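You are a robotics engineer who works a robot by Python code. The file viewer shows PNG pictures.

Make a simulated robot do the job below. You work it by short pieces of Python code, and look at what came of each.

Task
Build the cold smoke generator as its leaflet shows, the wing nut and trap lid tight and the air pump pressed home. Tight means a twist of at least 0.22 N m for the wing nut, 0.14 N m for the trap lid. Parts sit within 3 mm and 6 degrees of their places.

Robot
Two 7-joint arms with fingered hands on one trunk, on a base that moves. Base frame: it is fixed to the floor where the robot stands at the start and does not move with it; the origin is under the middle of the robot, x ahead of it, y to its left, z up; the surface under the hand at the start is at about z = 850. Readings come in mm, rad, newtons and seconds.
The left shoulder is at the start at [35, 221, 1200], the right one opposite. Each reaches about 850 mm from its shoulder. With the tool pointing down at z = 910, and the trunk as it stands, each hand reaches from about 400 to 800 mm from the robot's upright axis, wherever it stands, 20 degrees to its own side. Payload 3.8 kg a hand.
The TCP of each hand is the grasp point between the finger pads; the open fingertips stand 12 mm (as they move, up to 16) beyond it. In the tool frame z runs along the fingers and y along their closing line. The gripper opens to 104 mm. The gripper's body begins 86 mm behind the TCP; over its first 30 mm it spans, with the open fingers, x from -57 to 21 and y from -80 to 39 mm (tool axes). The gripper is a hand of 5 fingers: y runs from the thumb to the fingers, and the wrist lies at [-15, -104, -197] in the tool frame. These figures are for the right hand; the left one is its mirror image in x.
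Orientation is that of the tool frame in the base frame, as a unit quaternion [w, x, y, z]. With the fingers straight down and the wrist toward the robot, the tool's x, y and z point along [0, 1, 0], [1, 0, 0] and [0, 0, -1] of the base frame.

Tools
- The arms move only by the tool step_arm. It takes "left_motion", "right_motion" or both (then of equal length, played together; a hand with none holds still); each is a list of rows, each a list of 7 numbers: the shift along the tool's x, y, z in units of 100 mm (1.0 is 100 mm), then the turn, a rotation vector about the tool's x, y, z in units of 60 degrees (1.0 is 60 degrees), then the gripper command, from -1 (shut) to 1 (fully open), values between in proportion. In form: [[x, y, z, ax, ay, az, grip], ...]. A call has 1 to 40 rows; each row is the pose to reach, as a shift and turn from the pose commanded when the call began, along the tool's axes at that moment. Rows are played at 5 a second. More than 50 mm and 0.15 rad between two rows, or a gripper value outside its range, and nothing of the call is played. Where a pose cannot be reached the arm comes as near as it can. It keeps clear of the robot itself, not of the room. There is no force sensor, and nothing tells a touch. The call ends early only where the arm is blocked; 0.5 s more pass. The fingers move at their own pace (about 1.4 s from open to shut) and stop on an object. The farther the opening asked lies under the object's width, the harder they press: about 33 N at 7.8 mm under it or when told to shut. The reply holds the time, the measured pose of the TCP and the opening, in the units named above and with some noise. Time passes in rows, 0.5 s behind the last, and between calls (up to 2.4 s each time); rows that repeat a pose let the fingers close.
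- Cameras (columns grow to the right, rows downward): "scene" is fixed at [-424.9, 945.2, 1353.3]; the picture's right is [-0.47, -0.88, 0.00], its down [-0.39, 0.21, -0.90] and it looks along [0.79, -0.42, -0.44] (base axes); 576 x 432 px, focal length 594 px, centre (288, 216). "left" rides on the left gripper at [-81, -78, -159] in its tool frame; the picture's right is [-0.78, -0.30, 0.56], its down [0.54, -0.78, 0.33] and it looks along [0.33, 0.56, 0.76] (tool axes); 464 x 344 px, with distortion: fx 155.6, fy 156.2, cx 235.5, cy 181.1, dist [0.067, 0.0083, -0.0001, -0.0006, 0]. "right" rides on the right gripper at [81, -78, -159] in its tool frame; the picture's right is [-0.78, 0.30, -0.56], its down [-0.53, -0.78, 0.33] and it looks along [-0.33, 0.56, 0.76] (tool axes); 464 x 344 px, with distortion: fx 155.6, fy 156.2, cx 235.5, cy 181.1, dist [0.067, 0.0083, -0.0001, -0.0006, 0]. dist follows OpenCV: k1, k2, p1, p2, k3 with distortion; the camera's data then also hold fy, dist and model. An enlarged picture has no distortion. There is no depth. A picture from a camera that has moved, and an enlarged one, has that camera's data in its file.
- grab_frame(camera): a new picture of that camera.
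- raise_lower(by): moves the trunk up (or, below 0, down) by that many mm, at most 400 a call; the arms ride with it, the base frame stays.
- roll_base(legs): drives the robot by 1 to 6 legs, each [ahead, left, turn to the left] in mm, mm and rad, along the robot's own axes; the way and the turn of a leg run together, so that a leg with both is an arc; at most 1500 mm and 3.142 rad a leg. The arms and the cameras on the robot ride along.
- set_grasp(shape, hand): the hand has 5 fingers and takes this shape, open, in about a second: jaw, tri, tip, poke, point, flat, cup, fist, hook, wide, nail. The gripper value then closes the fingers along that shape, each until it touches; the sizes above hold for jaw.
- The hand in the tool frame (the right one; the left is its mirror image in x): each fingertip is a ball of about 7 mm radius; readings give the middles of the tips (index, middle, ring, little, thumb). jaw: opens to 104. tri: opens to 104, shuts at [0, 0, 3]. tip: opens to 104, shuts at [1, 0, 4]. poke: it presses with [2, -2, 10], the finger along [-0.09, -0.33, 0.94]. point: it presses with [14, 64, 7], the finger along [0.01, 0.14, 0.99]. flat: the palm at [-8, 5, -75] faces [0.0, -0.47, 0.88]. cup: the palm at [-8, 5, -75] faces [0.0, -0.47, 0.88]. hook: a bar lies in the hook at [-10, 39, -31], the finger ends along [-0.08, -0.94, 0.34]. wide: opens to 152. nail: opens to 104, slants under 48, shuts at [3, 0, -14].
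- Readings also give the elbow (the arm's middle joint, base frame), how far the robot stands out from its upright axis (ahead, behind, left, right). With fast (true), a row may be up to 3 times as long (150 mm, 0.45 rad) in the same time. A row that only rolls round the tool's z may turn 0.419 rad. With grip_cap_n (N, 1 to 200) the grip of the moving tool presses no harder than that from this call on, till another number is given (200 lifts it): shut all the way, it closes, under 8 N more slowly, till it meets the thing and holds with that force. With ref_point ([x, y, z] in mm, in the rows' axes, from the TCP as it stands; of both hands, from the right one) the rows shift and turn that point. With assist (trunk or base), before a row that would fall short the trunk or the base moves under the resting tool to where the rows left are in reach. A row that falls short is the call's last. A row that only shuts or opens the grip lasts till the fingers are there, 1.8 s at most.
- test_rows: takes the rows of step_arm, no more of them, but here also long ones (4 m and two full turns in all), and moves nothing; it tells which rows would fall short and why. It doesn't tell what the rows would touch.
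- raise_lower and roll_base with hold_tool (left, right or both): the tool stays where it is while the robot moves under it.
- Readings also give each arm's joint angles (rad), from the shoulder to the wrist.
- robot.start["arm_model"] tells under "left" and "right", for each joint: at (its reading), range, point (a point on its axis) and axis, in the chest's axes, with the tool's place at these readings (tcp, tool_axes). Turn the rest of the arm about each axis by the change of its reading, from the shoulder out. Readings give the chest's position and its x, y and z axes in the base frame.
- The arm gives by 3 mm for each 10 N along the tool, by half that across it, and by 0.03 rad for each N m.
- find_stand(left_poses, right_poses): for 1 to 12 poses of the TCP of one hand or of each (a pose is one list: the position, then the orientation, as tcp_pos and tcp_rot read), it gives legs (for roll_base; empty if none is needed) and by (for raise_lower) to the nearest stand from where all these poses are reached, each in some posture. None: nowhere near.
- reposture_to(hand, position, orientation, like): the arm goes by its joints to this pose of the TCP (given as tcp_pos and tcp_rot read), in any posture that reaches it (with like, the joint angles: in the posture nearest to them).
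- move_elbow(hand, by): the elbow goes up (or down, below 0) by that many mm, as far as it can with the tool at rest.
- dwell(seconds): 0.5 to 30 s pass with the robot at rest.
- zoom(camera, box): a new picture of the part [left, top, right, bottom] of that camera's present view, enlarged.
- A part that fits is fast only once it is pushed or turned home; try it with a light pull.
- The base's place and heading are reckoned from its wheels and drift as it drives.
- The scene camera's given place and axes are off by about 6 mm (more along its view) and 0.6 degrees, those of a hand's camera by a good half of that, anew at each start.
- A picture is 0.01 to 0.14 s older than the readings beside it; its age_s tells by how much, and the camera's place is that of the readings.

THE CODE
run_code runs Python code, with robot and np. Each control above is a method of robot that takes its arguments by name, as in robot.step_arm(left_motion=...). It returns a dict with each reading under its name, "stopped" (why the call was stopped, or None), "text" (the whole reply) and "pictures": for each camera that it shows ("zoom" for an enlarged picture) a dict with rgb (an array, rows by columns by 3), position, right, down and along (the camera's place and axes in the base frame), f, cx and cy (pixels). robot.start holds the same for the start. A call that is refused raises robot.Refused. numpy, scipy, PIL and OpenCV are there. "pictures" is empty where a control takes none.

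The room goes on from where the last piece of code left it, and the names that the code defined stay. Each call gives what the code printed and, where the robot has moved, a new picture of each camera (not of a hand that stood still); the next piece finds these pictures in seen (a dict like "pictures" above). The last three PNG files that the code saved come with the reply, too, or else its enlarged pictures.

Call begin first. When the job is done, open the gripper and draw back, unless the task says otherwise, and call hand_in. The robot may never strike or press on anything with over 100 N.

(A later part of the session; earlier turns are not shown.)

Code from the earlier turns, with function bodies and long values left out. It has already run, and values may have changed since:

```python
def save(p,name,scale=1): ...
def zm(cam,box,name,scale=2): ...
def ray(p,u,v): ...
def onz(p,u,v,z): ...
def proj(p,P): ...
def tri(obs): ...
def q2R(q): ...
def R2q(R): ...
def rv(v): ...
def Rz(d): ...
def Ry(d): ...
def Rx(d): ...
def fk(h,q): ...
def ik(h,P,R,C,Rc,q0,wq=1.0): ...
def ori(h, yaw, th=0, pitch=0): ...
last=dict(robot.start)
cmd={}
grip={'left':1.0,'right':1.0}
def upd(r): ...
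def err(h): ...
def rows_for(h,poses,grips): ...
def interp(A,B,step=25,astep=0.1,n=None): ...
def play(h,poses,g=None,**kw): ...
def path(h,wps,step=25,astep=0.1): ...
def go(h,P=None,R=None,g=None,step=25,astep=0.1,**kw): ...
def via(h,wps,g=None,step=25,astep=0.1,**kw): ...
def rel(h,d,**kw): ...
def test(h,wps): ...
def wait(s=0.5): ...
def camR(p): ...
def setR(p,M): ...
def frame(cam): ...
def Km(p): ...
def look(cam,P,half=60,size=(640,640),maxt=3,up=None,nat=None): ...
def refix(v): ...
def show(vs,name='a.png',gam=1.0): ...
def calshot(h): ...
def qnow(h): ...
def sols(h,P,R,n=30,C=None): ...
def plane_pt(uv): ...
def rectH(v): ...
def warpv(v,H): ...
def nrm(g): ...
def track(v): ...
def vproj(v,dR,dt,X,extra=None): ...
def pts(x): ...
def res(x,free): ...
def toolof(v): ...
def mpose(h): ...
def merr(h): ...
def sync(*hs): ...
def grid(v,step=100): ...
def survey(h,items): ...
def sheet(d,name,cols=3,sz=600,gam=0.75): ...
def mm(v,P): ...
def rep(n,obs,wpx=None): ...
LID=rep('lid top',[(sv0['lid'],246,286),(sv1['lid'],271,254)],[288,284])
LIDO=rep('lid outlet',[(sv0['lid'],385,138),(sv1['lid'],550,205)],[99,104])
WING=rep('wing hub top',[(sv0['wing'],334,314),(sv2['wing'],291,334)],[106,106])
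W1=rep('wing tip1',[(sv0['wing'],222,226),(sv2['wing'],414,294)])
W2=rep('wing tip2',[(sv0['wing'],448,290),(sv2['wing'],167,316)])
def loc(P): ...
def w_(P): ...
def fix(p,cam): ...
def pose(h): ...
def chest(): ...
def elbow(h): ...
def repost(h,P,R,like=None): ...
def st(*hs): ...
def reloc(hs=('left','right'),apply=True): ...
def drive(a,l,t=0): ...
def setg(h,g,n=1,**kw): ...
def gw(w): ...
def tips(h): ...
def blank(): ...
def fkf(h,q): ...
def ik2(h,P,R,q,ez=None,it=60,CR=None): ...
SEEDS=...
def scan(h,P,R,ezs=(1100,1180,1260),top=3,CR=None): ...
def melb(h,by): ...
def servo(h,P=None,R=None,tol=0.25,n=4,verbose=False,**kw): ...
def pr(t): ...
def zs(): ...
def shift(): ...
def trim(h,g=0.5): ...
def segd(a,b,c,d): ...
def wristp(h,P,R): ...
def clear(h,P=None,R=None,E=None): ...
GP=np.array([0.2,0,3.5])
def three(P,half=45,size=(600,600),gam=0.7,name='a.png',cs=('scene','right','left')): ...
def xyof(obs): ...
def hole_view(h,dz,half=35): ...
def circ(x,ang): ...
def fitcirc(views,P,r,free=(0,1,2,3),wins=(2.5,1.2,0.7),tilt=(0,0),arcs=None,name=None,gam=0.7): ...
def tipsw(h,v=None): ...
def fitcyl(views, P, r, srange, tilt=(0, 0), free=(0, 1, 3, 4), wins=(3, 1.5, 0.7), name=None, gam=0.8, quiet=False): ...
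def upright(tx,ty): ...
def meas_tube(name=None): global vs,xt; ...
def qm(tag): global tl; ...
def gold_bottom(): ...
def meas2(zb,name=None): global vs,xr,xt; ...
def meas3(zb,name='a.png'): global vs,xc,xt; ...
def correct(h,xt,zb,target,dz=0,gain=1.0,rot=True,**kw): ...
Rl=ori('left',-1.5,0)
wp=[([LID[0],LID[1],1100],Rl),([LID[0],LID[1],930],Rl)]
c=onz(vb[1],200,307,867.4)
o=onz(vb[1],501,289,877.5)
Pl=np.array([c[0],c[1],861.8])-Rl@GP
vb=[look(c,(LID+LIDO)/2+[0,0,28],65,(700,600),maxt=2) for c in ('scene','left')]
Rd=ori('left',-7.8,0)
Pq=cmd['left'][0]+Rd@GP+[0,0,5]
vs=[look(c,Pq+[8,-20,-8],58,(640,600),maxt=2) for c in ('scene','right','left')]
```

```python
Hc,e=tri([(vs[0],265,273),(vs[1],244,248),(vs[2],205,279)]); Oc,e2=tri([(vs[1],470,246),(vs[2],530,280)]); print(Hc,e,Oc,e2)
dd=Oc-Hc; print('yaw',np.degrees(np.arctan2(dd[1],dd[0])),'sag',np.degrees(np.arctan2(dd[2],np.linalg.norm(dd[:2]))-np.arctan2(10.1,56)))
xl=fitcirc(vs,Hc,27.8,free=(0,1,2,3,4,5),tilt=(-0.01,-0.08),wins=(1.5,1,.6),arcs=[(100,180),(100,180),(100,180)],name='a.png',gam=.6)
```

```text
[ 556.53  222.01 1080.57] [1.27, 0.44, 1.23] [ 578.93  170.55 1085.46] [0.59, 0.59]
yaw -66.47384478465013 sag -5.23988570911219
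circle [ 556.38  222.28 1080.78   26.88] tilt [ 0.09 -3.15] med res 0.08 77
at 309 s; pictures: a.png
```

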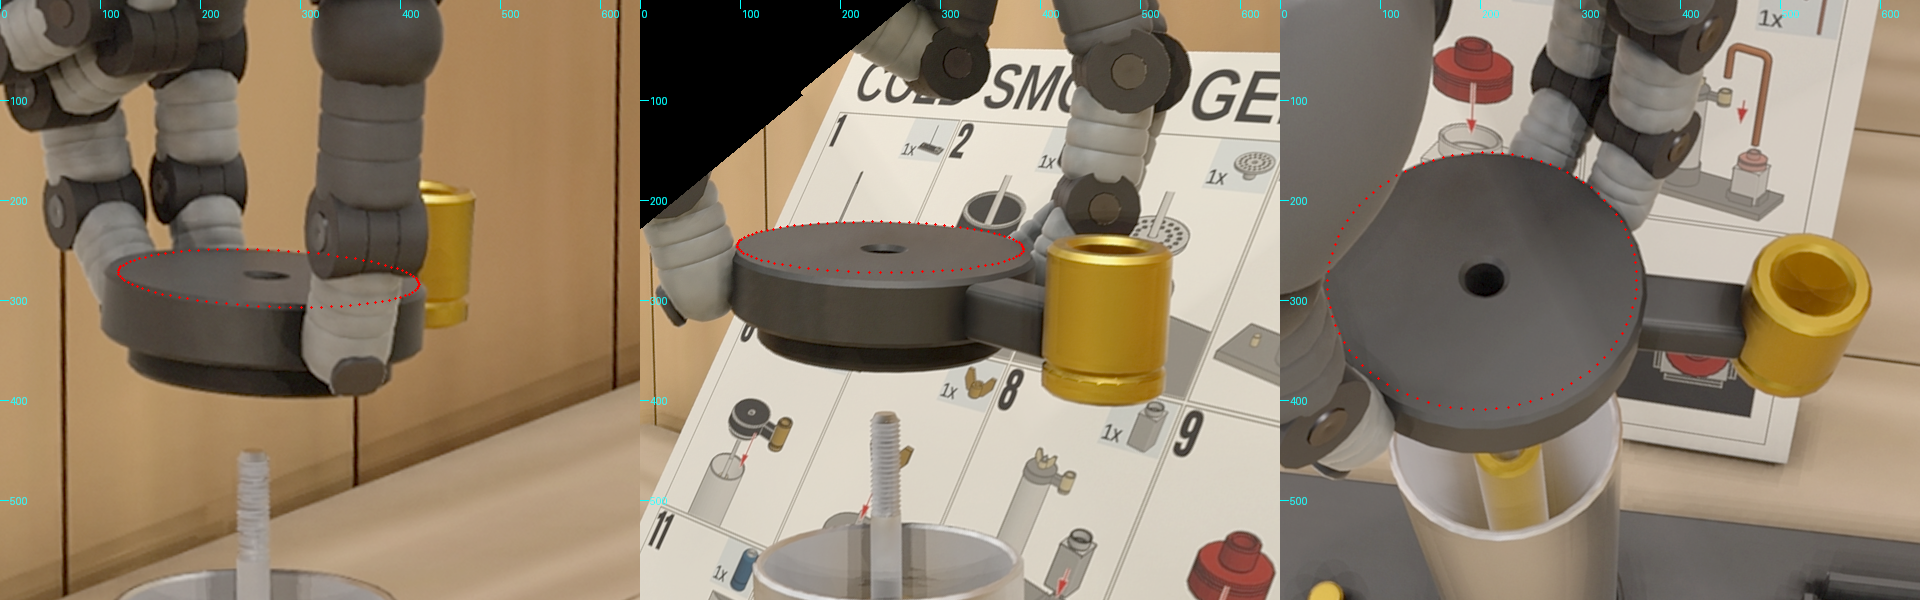

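```python
P,R=cmd['left']; dR=Rz(-2.0)@upright(*np.radians([-0.3,-4.5])); Hn=np.array([558,224.7,1071])
go('left',Hn+dR@(P-Hc),dR@R,step=3,astep=0.025); st('left')
vs=[look(c,Hn+[8,-20,-10],58,(640,600),maxt=2) for c in ('scene','right','left')]; show([grid(v) for v in vs],'a.png',.65)
```

```text
left [ 560.57  225.44 1070.73] err [ 1.55 -0.99  1.42] [-0.17 -0.31  0.15] w 49.4 elb [ 272.  540. 1265.] q [ 1.36 -0.1  -1.5   1.29  0.85 -1.14  1.  ] chest z 1327.6
at 311 s; pictures: scene, left, a.png
```

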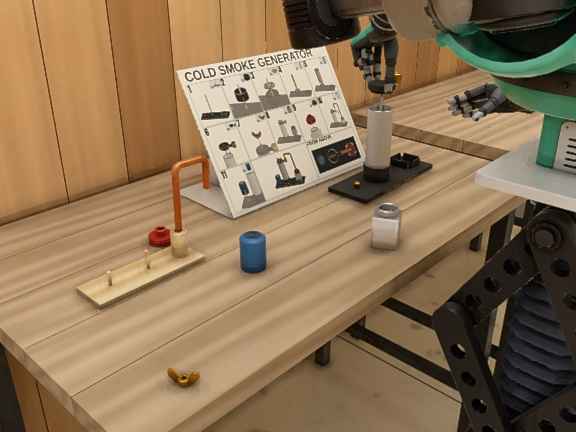

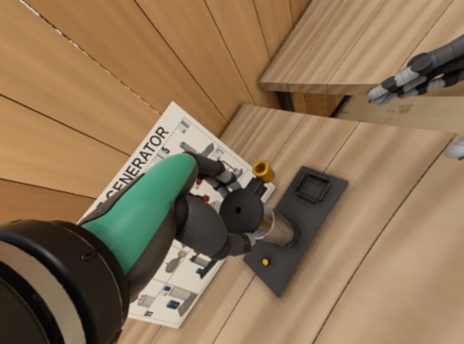

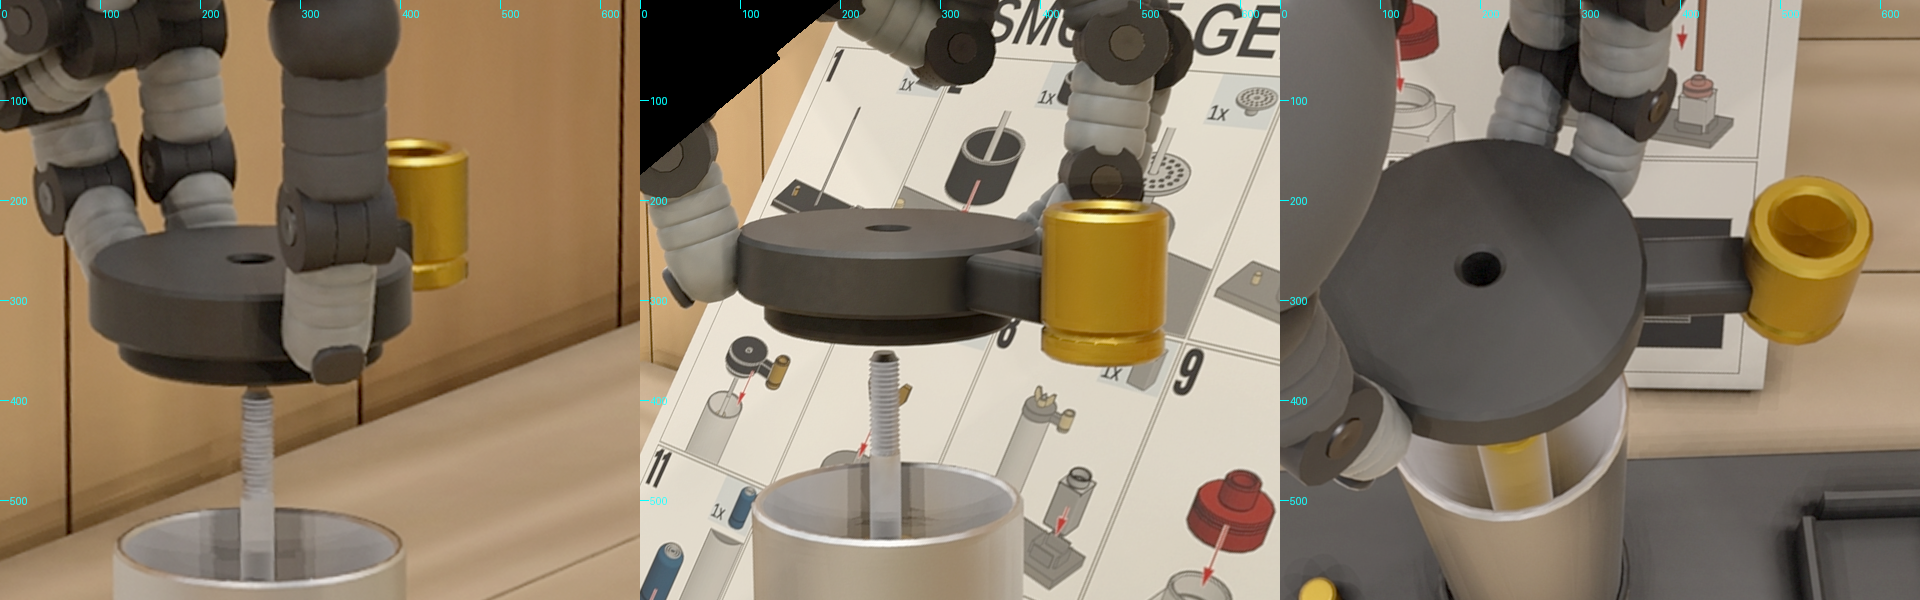

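```python
h_=xyof([(vs[0],251,355),(vs[1],248,325)]); r_=xyof([(vs[0],257,395),(vs[1],244.5,358)]); print(h_,r_)
Hc,e=tri([(vs[0],250,258),(vs[1],248,228)]); Oc,e2=tri([(vs[0],418,147),(vs[1],464,207)]); dd=Oc-Hc; print(Hc,e,Oc,e2,'yaw',np.degrees(np.arctan2(dd[1],dd[0])),'sag',np.degrees(np.arctan2(dd[2],np.linalg.norm(dd[:2]))-np.arctan2(10.1,56)))
d=r_-h_; rel('left',[d[0],d[1],-2],step=2); rel('left',[0,0,-10],step=1.7); st('left')
v1=[look(c,[566,205,1052],58,(640,600),maxt=2) for c in ('scene','right')]; show([grid(v) for v in v1],'a.png',.65)
```

```text
[558.95 225.29] [557.99 224.68]
[ 559.22  225.08 1072.26] [0.65, 0.65] [ 579.34  172.16 1082.24] [0.61, 0.61] yaw -69.18906455227858 sag -0.22178957122414522
left [ 559.19  224.94 1058.67] err [ 1.13 -0.88  1.35] [-0.14 -0.25  0.16] w 49.4 elb [ 266.  536. 1260.] q [ 1.34 -0.1  -1.52  1.29  0.83 -1.12  1.01] chest z 1327.6
at 313 s; pictures: scene, left, a.png
```

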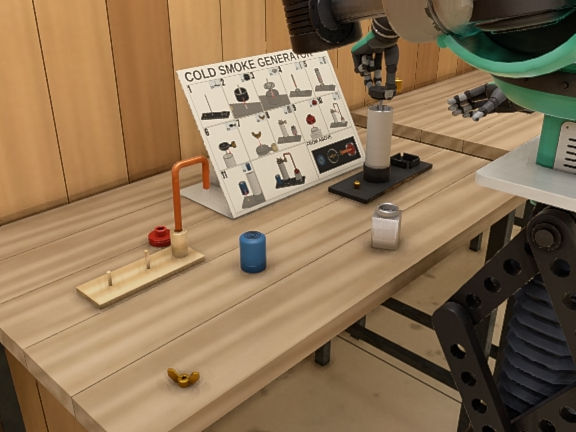

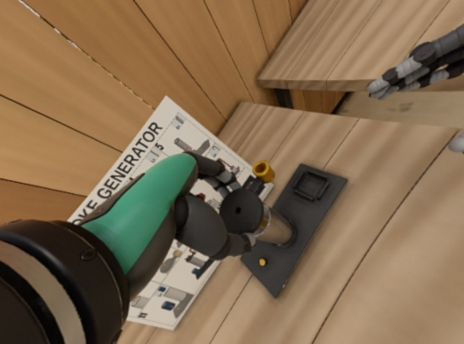

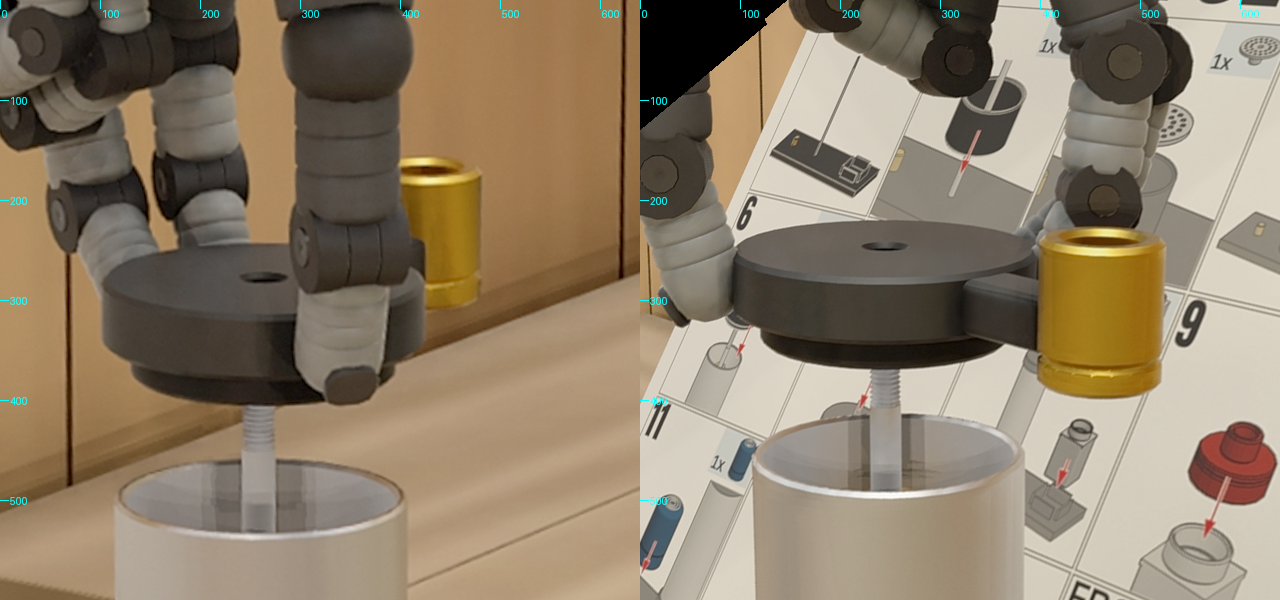

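```python
h_=xyof([(v1[0],263,375),(v1[1],245,345)]); r_=xyof([(v1[0],261,500),(v1[1],249,456)]); print(h_,r_); d=(r_-h_)*0.7
P,R=cmd['left']; go('left',P+[d[0],d[1],-19],Rz(0.6)@R,step=4); rel('left',[0,0,-9],step=1.5); st('left')
v1=[look(c,[566,205,1032],58,(640,600),maxt=2) for c in ('scene','right','left')]; show([grid(v) for v in v1],'a.png',.65)
```

```text
[557.72 223.83] [558.34 223.88]
left [ 558.92  225.23 1030.3 ] err [ 0.43 -0.62  0.99] [-0.03 -0.14 -0.07] w 49.3 elb [ 263.  534. 1245.] q [ 1.29 -0.11 -1.54  1.25  0.78 -1.08  1.02] chest z 1327.6
at 316 s; pictures: scene, left, a.png
```

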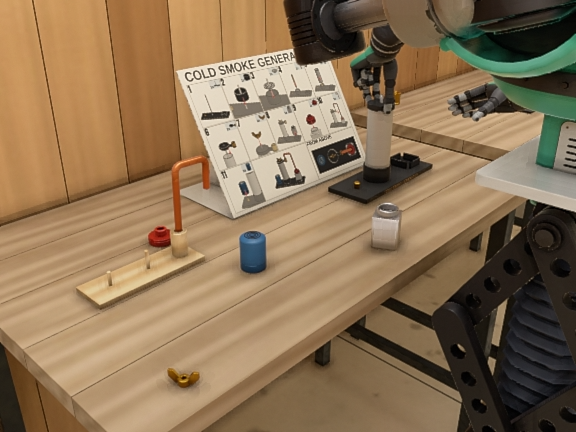

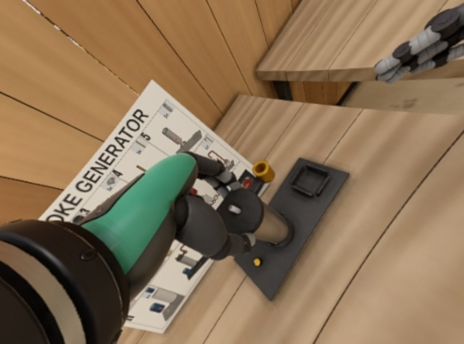

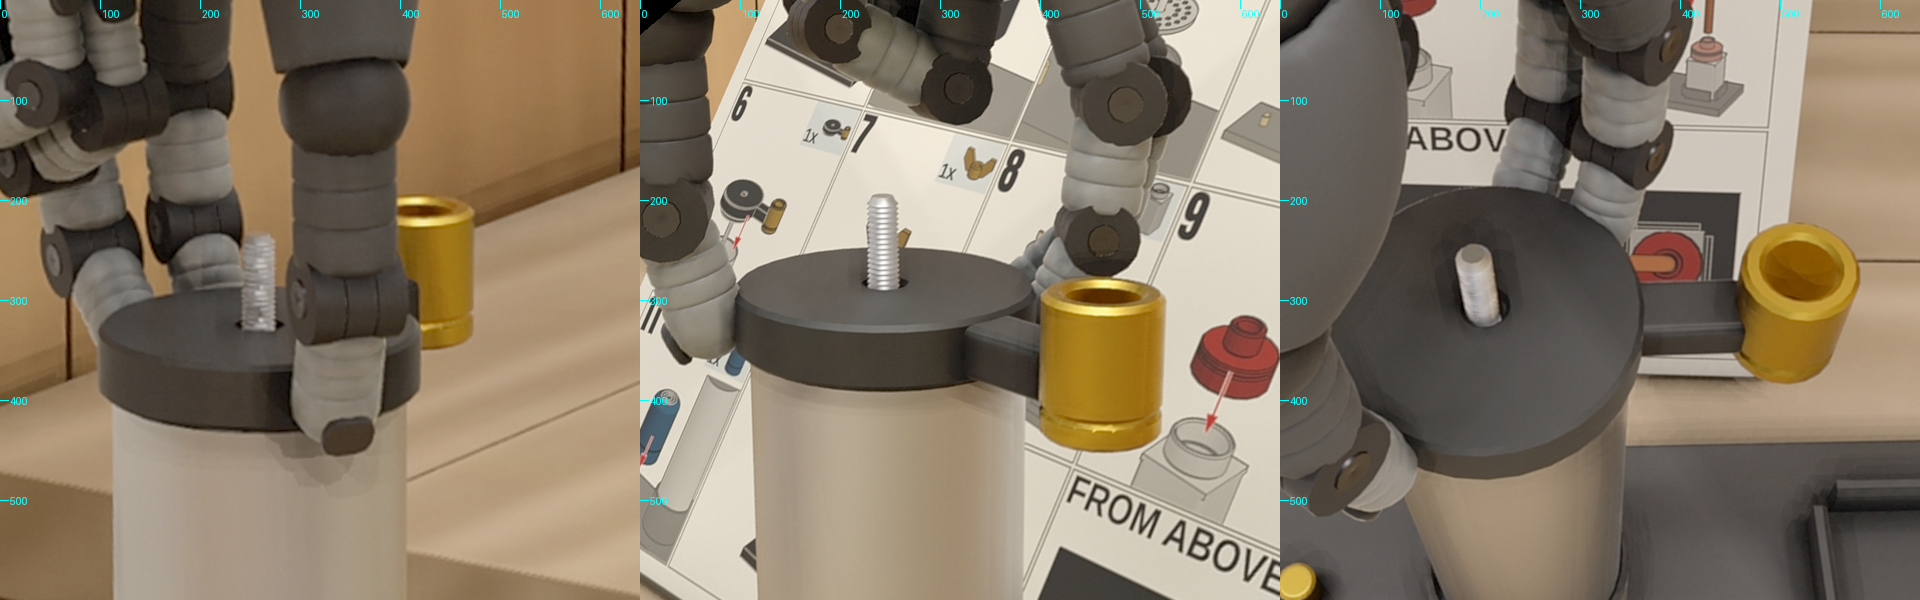

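```python
rel('left',[0,0,-0.7]); setg('left',gw(76),2); rel('left',[0,0,75],step=15); trim('left',.5)
v1=[look(c,[568,198,1035],58,(640,600),maxt=2) for c in ('scene','right','left')]; show([grid(v) for v in v1],'a.png',.65)
hv=[look(c,[601,115,875],48,(640,600),maxt=2) for c in ('scene','right','left')]; show([grid(v) for v in hv],'b.png',.55)
def yawscan(h,P,yaws,th=0,CR=None):
    for y in yaws:
        R=ori(h,y,th); best=None
        for ez in (1200,1300,1400):
            for s in SEEDS[0::5]+SEEDS[3::5]+SEEDS[4::5]:
                q,e,pts,m=ik2(h,P,R,s,ez,it=45,CR=CR)
                if e<1 and q[5]<0 and (best is None or m>best[0]): best=(m,q,pts[3])
        print(h,y,None if best is None else (round(best[0],2),best[1],best[2].round()))
Pn=np.array([558,224.7,1056])
yawscan('left',Pn,range(-90,121,30)); yawscan('right',Pn,range(-90,151,30))
```

```text
left -90 (np.float64(0.03), array([ 1.52, -0.37, -1.82,  0.5 ,  2.36, -1.14, -1.24]), array([ 276.,  464., 1300.]))
left -60 (np.float64(0.29), array([ 1.52, -0.11, -1.71,  1.05,  1.77, -0.8 , -0.32]), array([ 276.,  540., 1300.]))
left -30 (np.float64(0.32), array([ 1.52, -0.08, -1.7 ,  1.26,  1.18, -0.87,  0.63]), array([ 275.,  547., 1300.]))
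left 0 (np.float64(0.21), array([ 1.52, -0.19, -1.71,  1.24,  0.93, -1.17,  1.26]), array([ 278.,  514., 1300.]))
left 30 None
left 60 None
left 90 None
left 120 None
right -90 (np.float64(0.17), array([ 1.95,  0.48, -2.27,  1.57,  1.73, -1.69,  2.84]), array([ 418.,   62., 1400.]))
right -60 (np.float64(0.33), array([ 1.97,  0.62, -2.24,  1.82,  1.4 , -1.61,  2.53]), array([ 412.,   24., 1400.]))
right -30 (np.float64(0.3), array([ 1.48,  0.94, -1.67,  2.03,  0.85, -1.7 ,  1.98]), array([ 393.,  -55., 1300.]))
right 0 (np.float64(0.37), array([ 1.45,  1.13, -1.64,  2.15,  0.77, -1.35,  1.49]), array([ 361., -103., 1300.]))
right 30 (np.float64(0.39), array([ 1.39,  1.27, -1.57,  2.12,  0.94, -0.97,  0.86]), array([ 332., -133., 1300.]))
right 60 (np.float64(0.54), array([ 0.49,  1.07, -0.5 ,  1.97,  1.24, -1.13, -0.11]), array([ 308., -120., 1200.]))
right 90 (np.float64(0.77), array([ 1.42,  1.19, -1.56,  1.75,  1.96, -0.96, -0.85]), array([ 349., -117., 1300.]))
right 120 (np.float64(0.7), array([ 1.46,  1.02, -1.6 ,  1.49,  2.16, -1.28, -1.41]), array([ 381.,  -76., 1300.]))
right 150 (np.float64(0.4), array([ 1.49,  0.82, -1.63,  1.27,  2.17, -1.61, -1.86]), array([ 407.,  -25., 1300.]))
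at 320 s; pictures: scene, left, a.png, b.png
```

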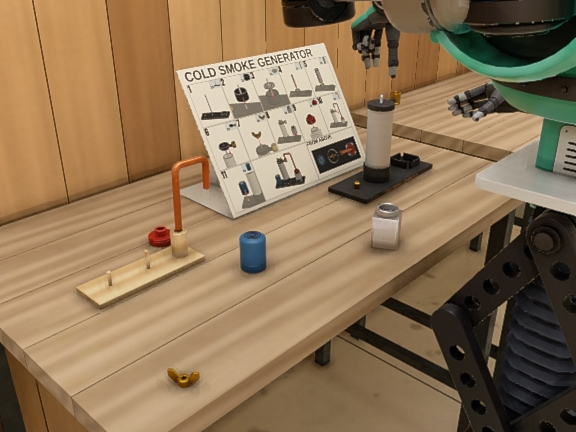

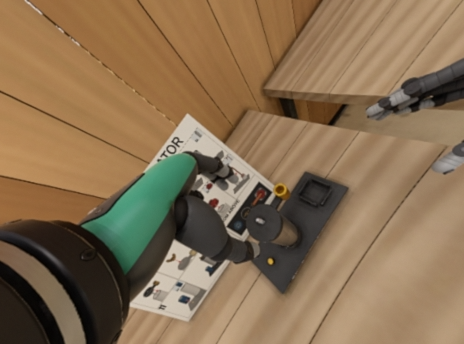

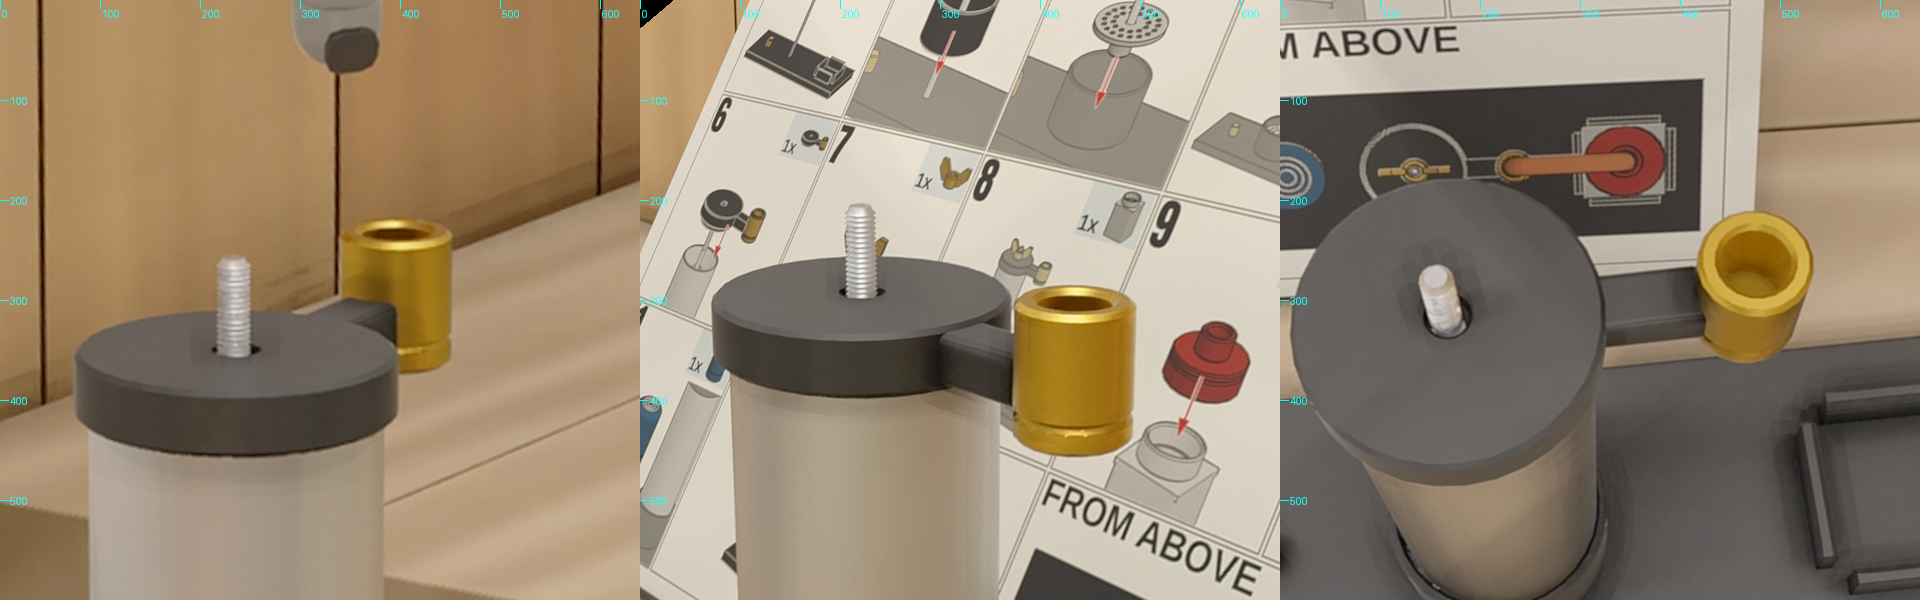

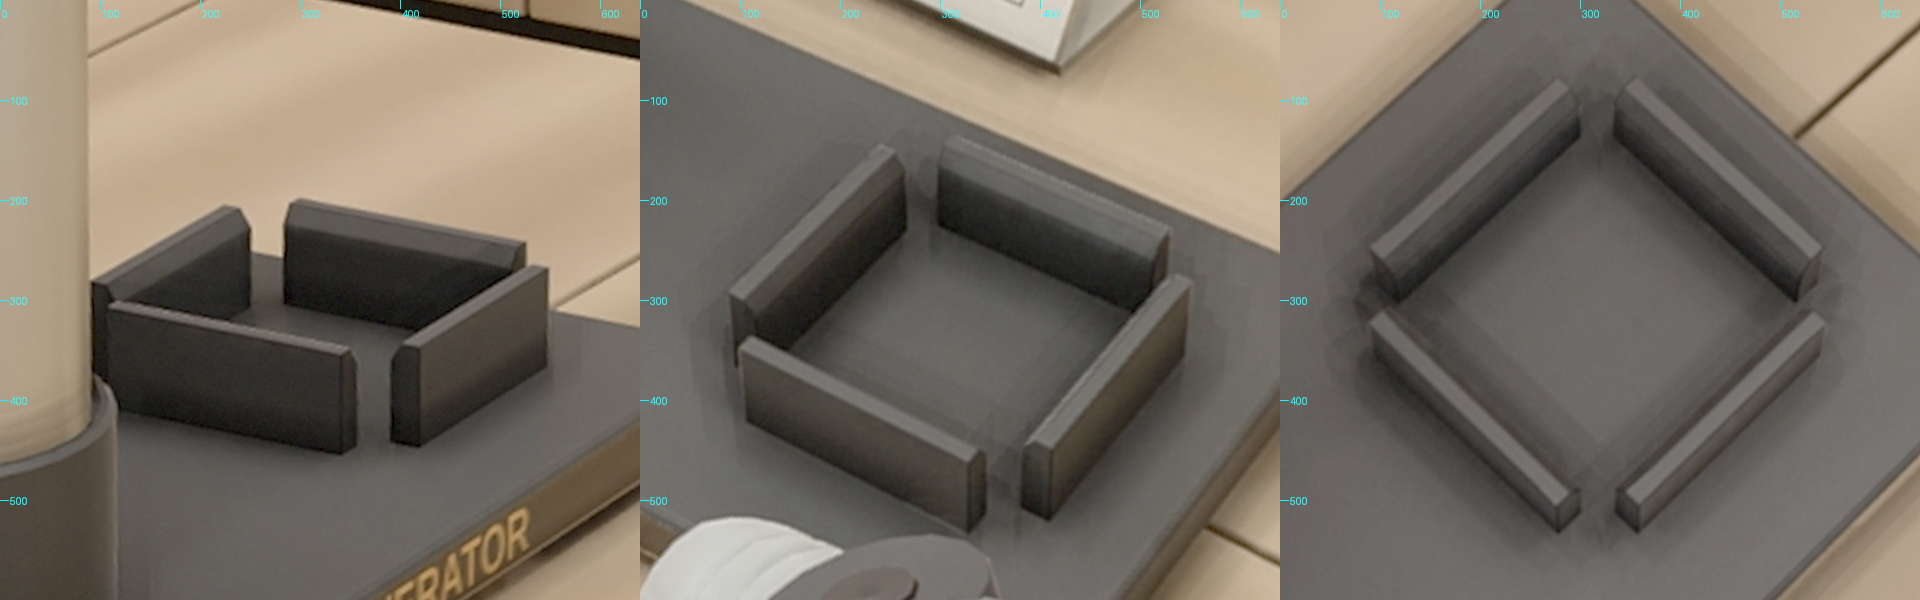

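```python
Hc,e=tri([(v1[0],236,350),(v1[1],222,293),(v1[2],168,315)]); Oc,e2=tri([(v1[0],397,234),(v1[1],435,301),(v1[2],474,260)]); dd=Oc-Hc; print(Hc,e,Oc,e2,'yaw',np.degrees(np.arctan2(dd[1],dd[0])))
# outer top corners of the four walls in the left view
cs=np.array([onz(hv[2],u,v,879) for u,v in [(91,247),(276,79),(357,79),(541,247),(544,323),(359,506),(277,506),(89,324)]]); HOLD=cs.mean(0); print(HOLD)
angs=[np.degrees(np.arctan2(*(cs[i+1]-cs[i])[1::-1]))%90 for i in (0,2,4,6)]; print(angs,np.linalg.norm((cs[0]+cs[1]-cs[4]-cs[5])/2),np.linalg.norm((cs[2]+cs[3]-cs[6]-cs[7])/2))
cr=np.array([onz(hv[1],u,v,879) for u,v in [(90,291),(240,144),(308,134),(529,229),(553,285),(411,447),(328,458),(98,346)]]); print(cr.mean(0))
print('holder dir',np.degrees(np.arctan2(*(HOLD-Hc)[1::-1])),np.linalg.norm((HOLD-Hc)[:2]))
wy=np.degrees(np.arctan2(*(W1-W2)[1::-1])); print(wy)
Rw=ori('left',wy,0); Pw=np.array([WING[0],WING[1],870.])
scan('left',Pw,Rw,(1150,1250,1330),2)
wp=[([480,420,1110],ori('left',5,0)),([300,720,1080],ori('left',35,0)),(Pw+[0,0,120],Rw),(Pw+[0,0,50],Rw)]
print(test('left',wp+[(Pw,Rw)]))
```

```text
[ 558.45  224.12 1031.32] [0.54, 1.02, 0.83] [ 579.43  172.41 1041.02] [0.56, 0.7, 0.88] yaw -67.91891916289903
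[601.93 115.12 879.  ]
[np.float64(21.131253650126624), np.float64(21.082002672131864), np.float64(21.704598380308667), np.float64(21.26898686375916)] 56.33232289772845 56.15637797559647
[600.3  114.15 879.  ]
holder dir -68.25423548490468 117.34777017847001
51.56273594284341
  ez 1150 margin 0.27 [-0.88  0.56  0.44  2.14  0.28 -0.85  0.73] [-231.  597. 1150.]
  ez 1330 margin 0.37 [ 0.89  1.74 -1.89  2.14 -0.04 -0.73  2.01] [-135.  767. 1330.]
every row is in reach
left fingertips at the last pose, as now bent (base frame): [[174.0, 833.0, 864.0], [159.0, 844.0, 864.0], [114.0, 813.0, 923.0], [105.0, 819.0, 930.0], [110.0, 767.0, 865.0]]
at 320 s; pictures: scene
```

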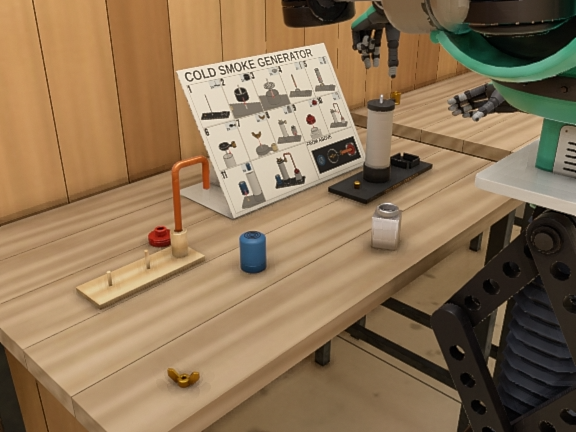

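```python
via('left',wp[:2],step=22); r=upd(robot.set_grasp(shape='tip',hand='left')); grip['left']=1
via('left',wp[2:],g=gw(60),step=18); trim('left',.5); st('left'); print(tips('left')[[0,4]])
vb=[look(c,WING,32,(640,600),maxt=2) for c in ('scene','left')]; show([grid(v) for v in vb],'a.png',.8)
```

```text
left [136.88 800.94 917.35] err [ 0.37 -0.02 -1.32] [-0.09 -0.18 -0.18] w 61.7 elb [-191.  737. 1332.] q [ 1.32  1.94 -2.15  2.25  0.16 -0.73  1.66] chest z 1327.0
[[  0.3  37.2   4.7]
 [ -0.3 -37.8   2.9]]
at 330 s; pictures: scene, left, a.png
```

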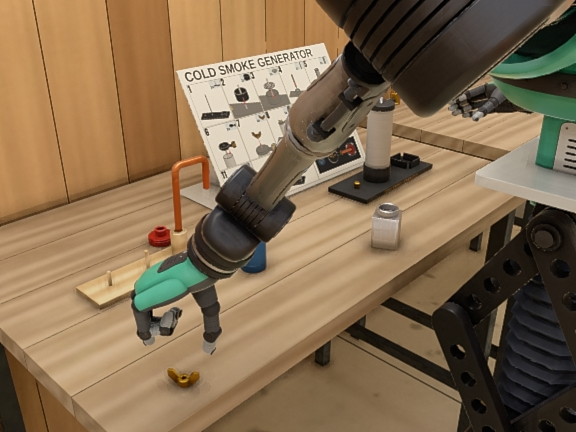

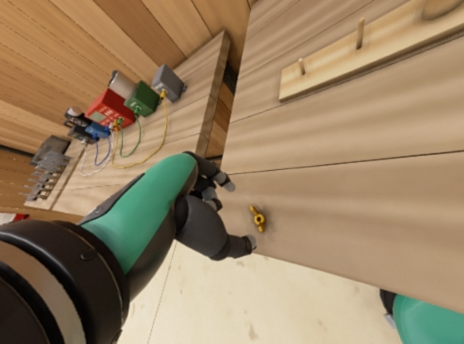

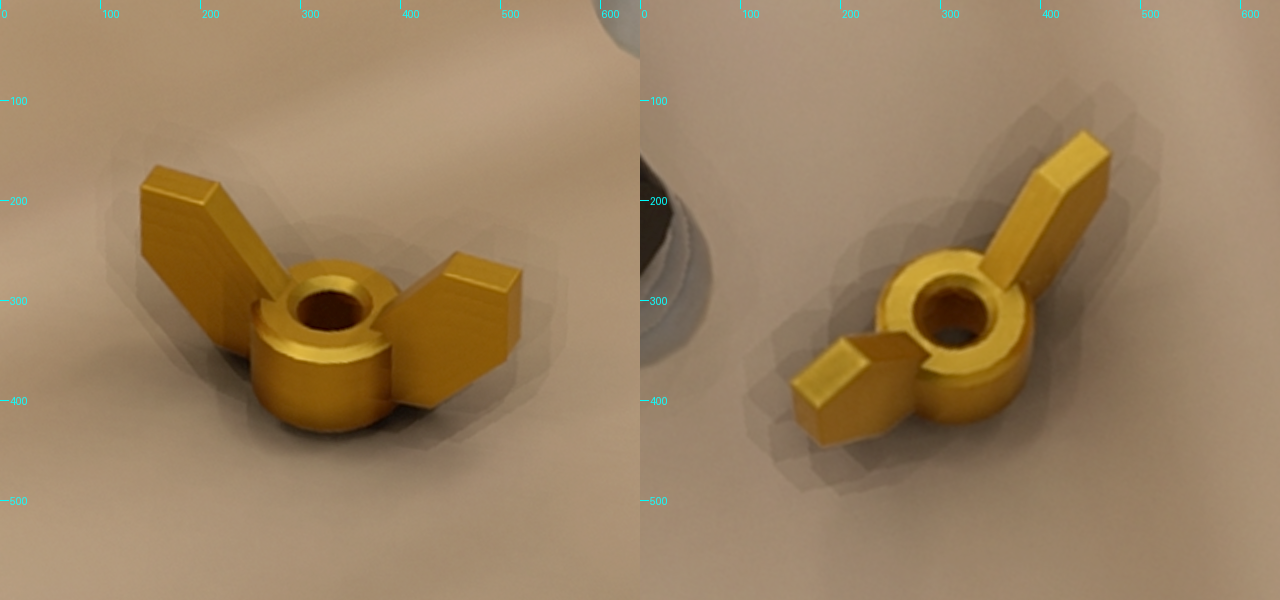

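```python
c,e=tri([(vb[0],329,302),(vb[1],315,310)]); a1,e1=tri([(vb[0],149,176),(vb[1],457,141)]); a2,e2=tri([(vb[0],515,280),(vb[1],165,395)]); print(c,e,a1,e1,a2,e2)
zt=(a1[2]+a2[2])/2; a1=onz(vb[1],457,141,zt); a2=onz(vb[1],165,395,zt); c=(a1+a2)/2; wy=np.degrees(np.arctan2(*(a1-a2)[1::-1])); print(c,wy,np.linalg.norm(a1-a2))
Rw=ori('left',wy,0); GPw=np.array([0,-0.5,3.8]); Pw=np.array([c[0],c[1],zt-4.8])-Rw@GPw
go('left',Pw+[0,0,15],Rw,step=10); trim('left',.4); go('left',Pw,Rw,step=5); st('left')
setg('left',gw(48)); 
vb=[look(c_,WING+[0,0,6],45,(640,600),maxt=2) for c_ in ('scene','left')]; show([grid(v) for v in vb],'a.png',.8); print(tipsw('left')[[0,4]],a1,a2)
```

```text
[135.82 800.04 860.81] [0.11, 0.11] [148.05 815.54 870.47] [0.1, 0.1] [123.63 784.33 870.51] [0.01, 0.01]
[135.81 799.87 870.49] 51.91355771151595 39.507517733336144
left [138.03 800.58 869.41] err [ 1.92  0.31 -0.08] [ 0.2   0.07 -0.21] w 61.7 elb [-145.  763. 1323.] q [ 1.28  1.74 -2.26  2.12 -0.03 -0.74  1.94] chest z 1330.8
[[156.93 825.14 865.92]
 [118.51 774.82 866.11]] [147.99 815.42 870.49] [123.62 784.32 870.49]
at 334 s; pictures: scene, left, a.png
```

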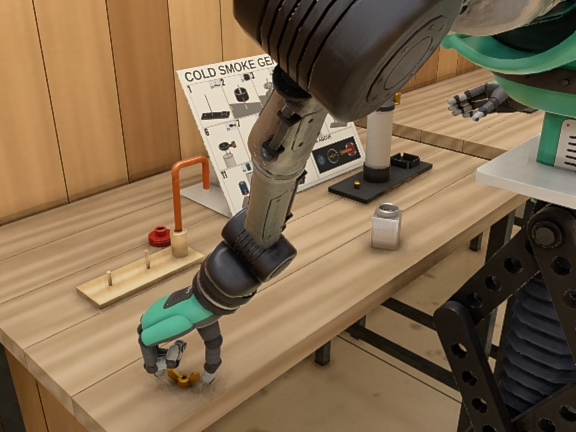

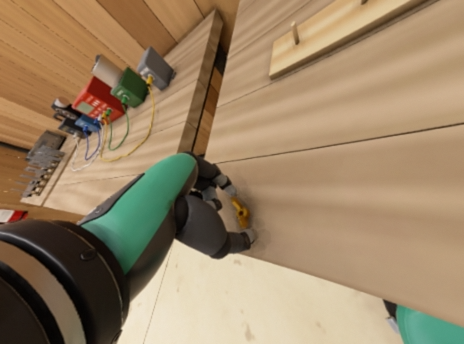

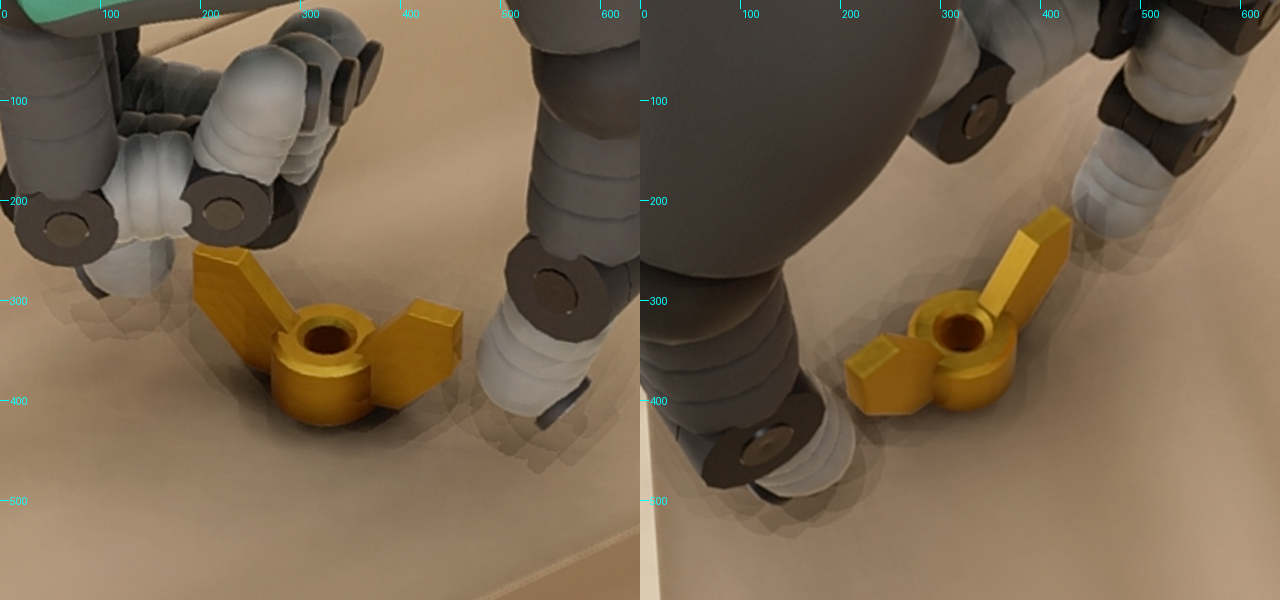

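```python
u=(a1-a2)/np.linalg.norm(a1-a2); pn=np.array([u[1],-u[0],0])
print('index off',(onz(vb[1],479,194,866)-c)@pn)
rel('left',-pn*1.5); print((tipsw('left')[[0,4]]-c)@pn)
setg('left',-1,2,grip_cap_n=5); print(last['left_gripper_width'],tips('left')[[0,4]].tolist())
rel('left',[0,0,24],step=6); st('left')
vb=[look(c_,WING+[0,0,30],45,(640,600),maxt=2) for c_ in ('scene','left')]; show([grid(v) for v in vb],'a.png',.8)
```

```text
index off 1.0967933824615077
[0.4  1.28]
33.0 [[0.1, 24.8, 4.4], [-0.2, -26.9, 3.2]]
left [136.13 801.49 892.82] err [ 1.2   0.3  -0.67] [ 0.24  0.17 -0.19] w 33.0 elb [-162.  754. 1332.] q [ 1.22  1.82 -2.15  2.18  0.04 -0.74  1.85] chest z 1331.3
at 338 s; pictures: scene, left, a.png
```

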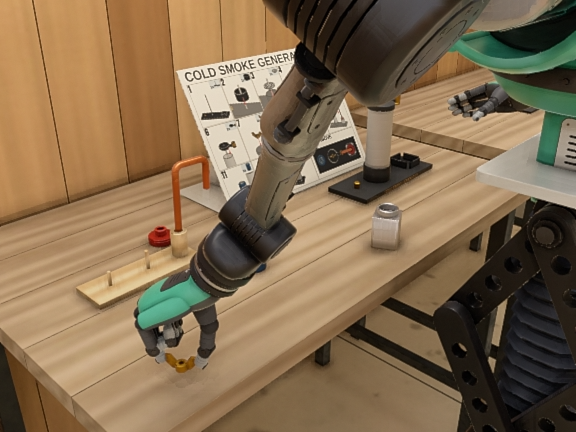

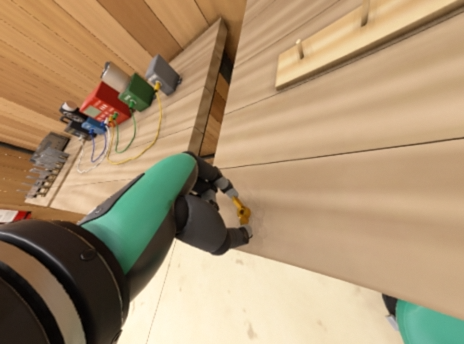

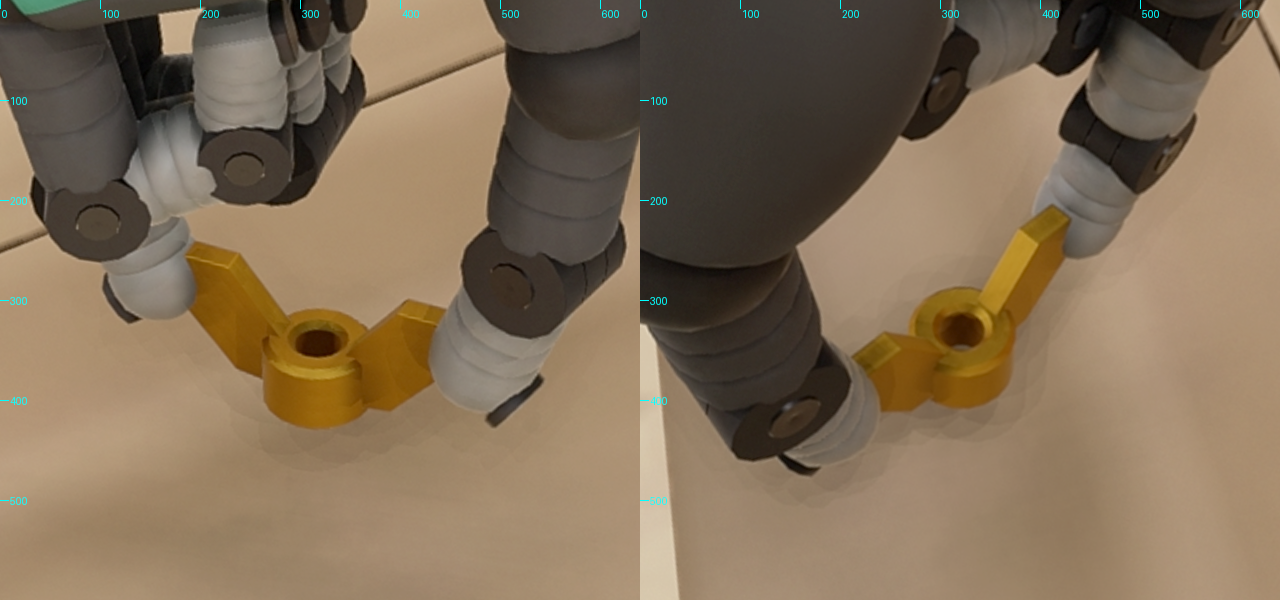

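```python
Rn=ori('left',5,0); Pn=np.array([558,224.6,1074])-Rn@GPw
wp=[([170,790,1000],Rw),([300,720,1090],ori('left',35,0)),([480,420,1100],ori('left',8,0)),(Pn+[0,0,15],Rn),(Pn,Rn)]
print(test('left',wp+[(Pn-[0,0,15],Rn),(Pn-[0,0,20],ori('left',-70,0))]))
via('left',wp,step=20); trim('left',.5); st('left')
def nutviews(z=1058,half=30,name='a.png',cs=('scene','right','left')):
    vs=[look(c,[558,224.6,z],half,(600,600),maxt=2) for c in cs]; show([grid(v) for v in vs],name,.8); return vs
vs=nutviews()
```

```text
every row is in reach
left fingertips at the last pose, as now bent (base frame): [[569.0, 205.0, 1054.0], [568.0, 233.0, 1115.0], [582.0, 241.0, 1123.0], [593.0, 246.0, 1129.0], [551.0, 252.0, 1055.0]]
left [ 560.44  225.05 1079.3 ] err [0.97 0.2  0.75] [-0.    0.08  0.15] w 32.7 elb [ 277.  504. 1276.] q [ 1.4  -0.22 -1.53  1.2   0.77 -1.34  1.23] chest z 1329.0
at 348 s; pictures: scene, left, a.png
```

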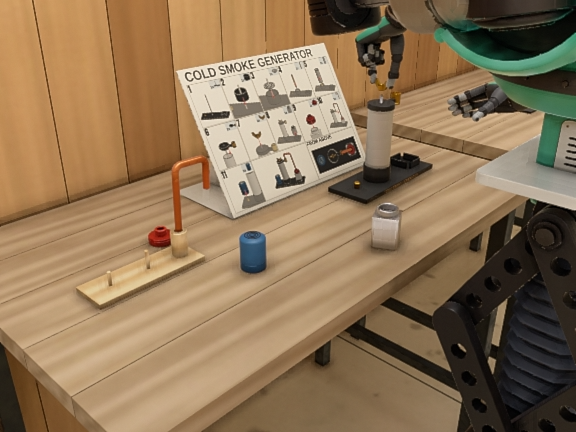

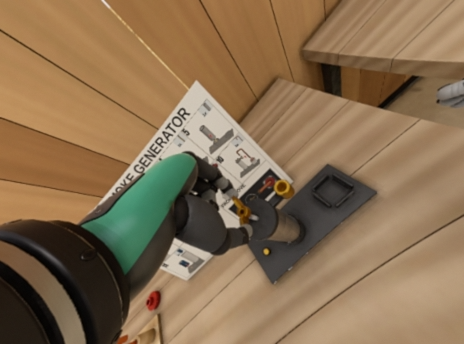

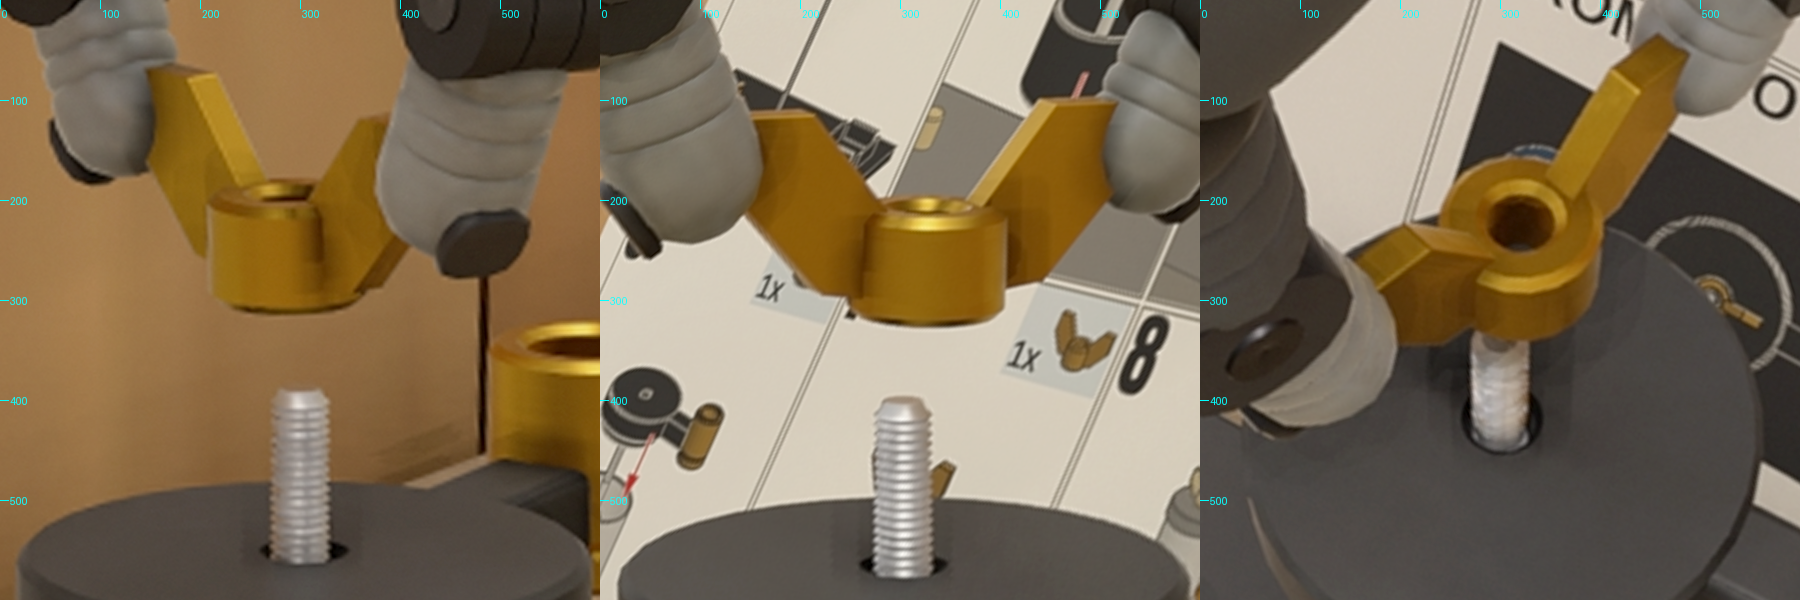

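```python
h_=xyof([(vs[0],285,280),(vs[1],329,290)]); r_=xyof([(vs[0],300.5,395),(vs[1],303,403)]); print(h_,r_); d=r_-h_
rel('left',[d[0],d[1],-7.5],step=3); st('left'); vs=nutviews(1052)
```

```text
[560.96 224.31] [558.24 224.36]
left [ 558.1   225.02 1072.03] err [1.34 0.12 0.98] [ 0.01  0.07 -0.07] w 32.7 elb [ 272.  509. 1278.] q [ 1.38 -0.22 -1.54  1.21  0.76 -1.33  1.24] chest z 1329.0
at 349 s; pictures: scene, left, a.png
```

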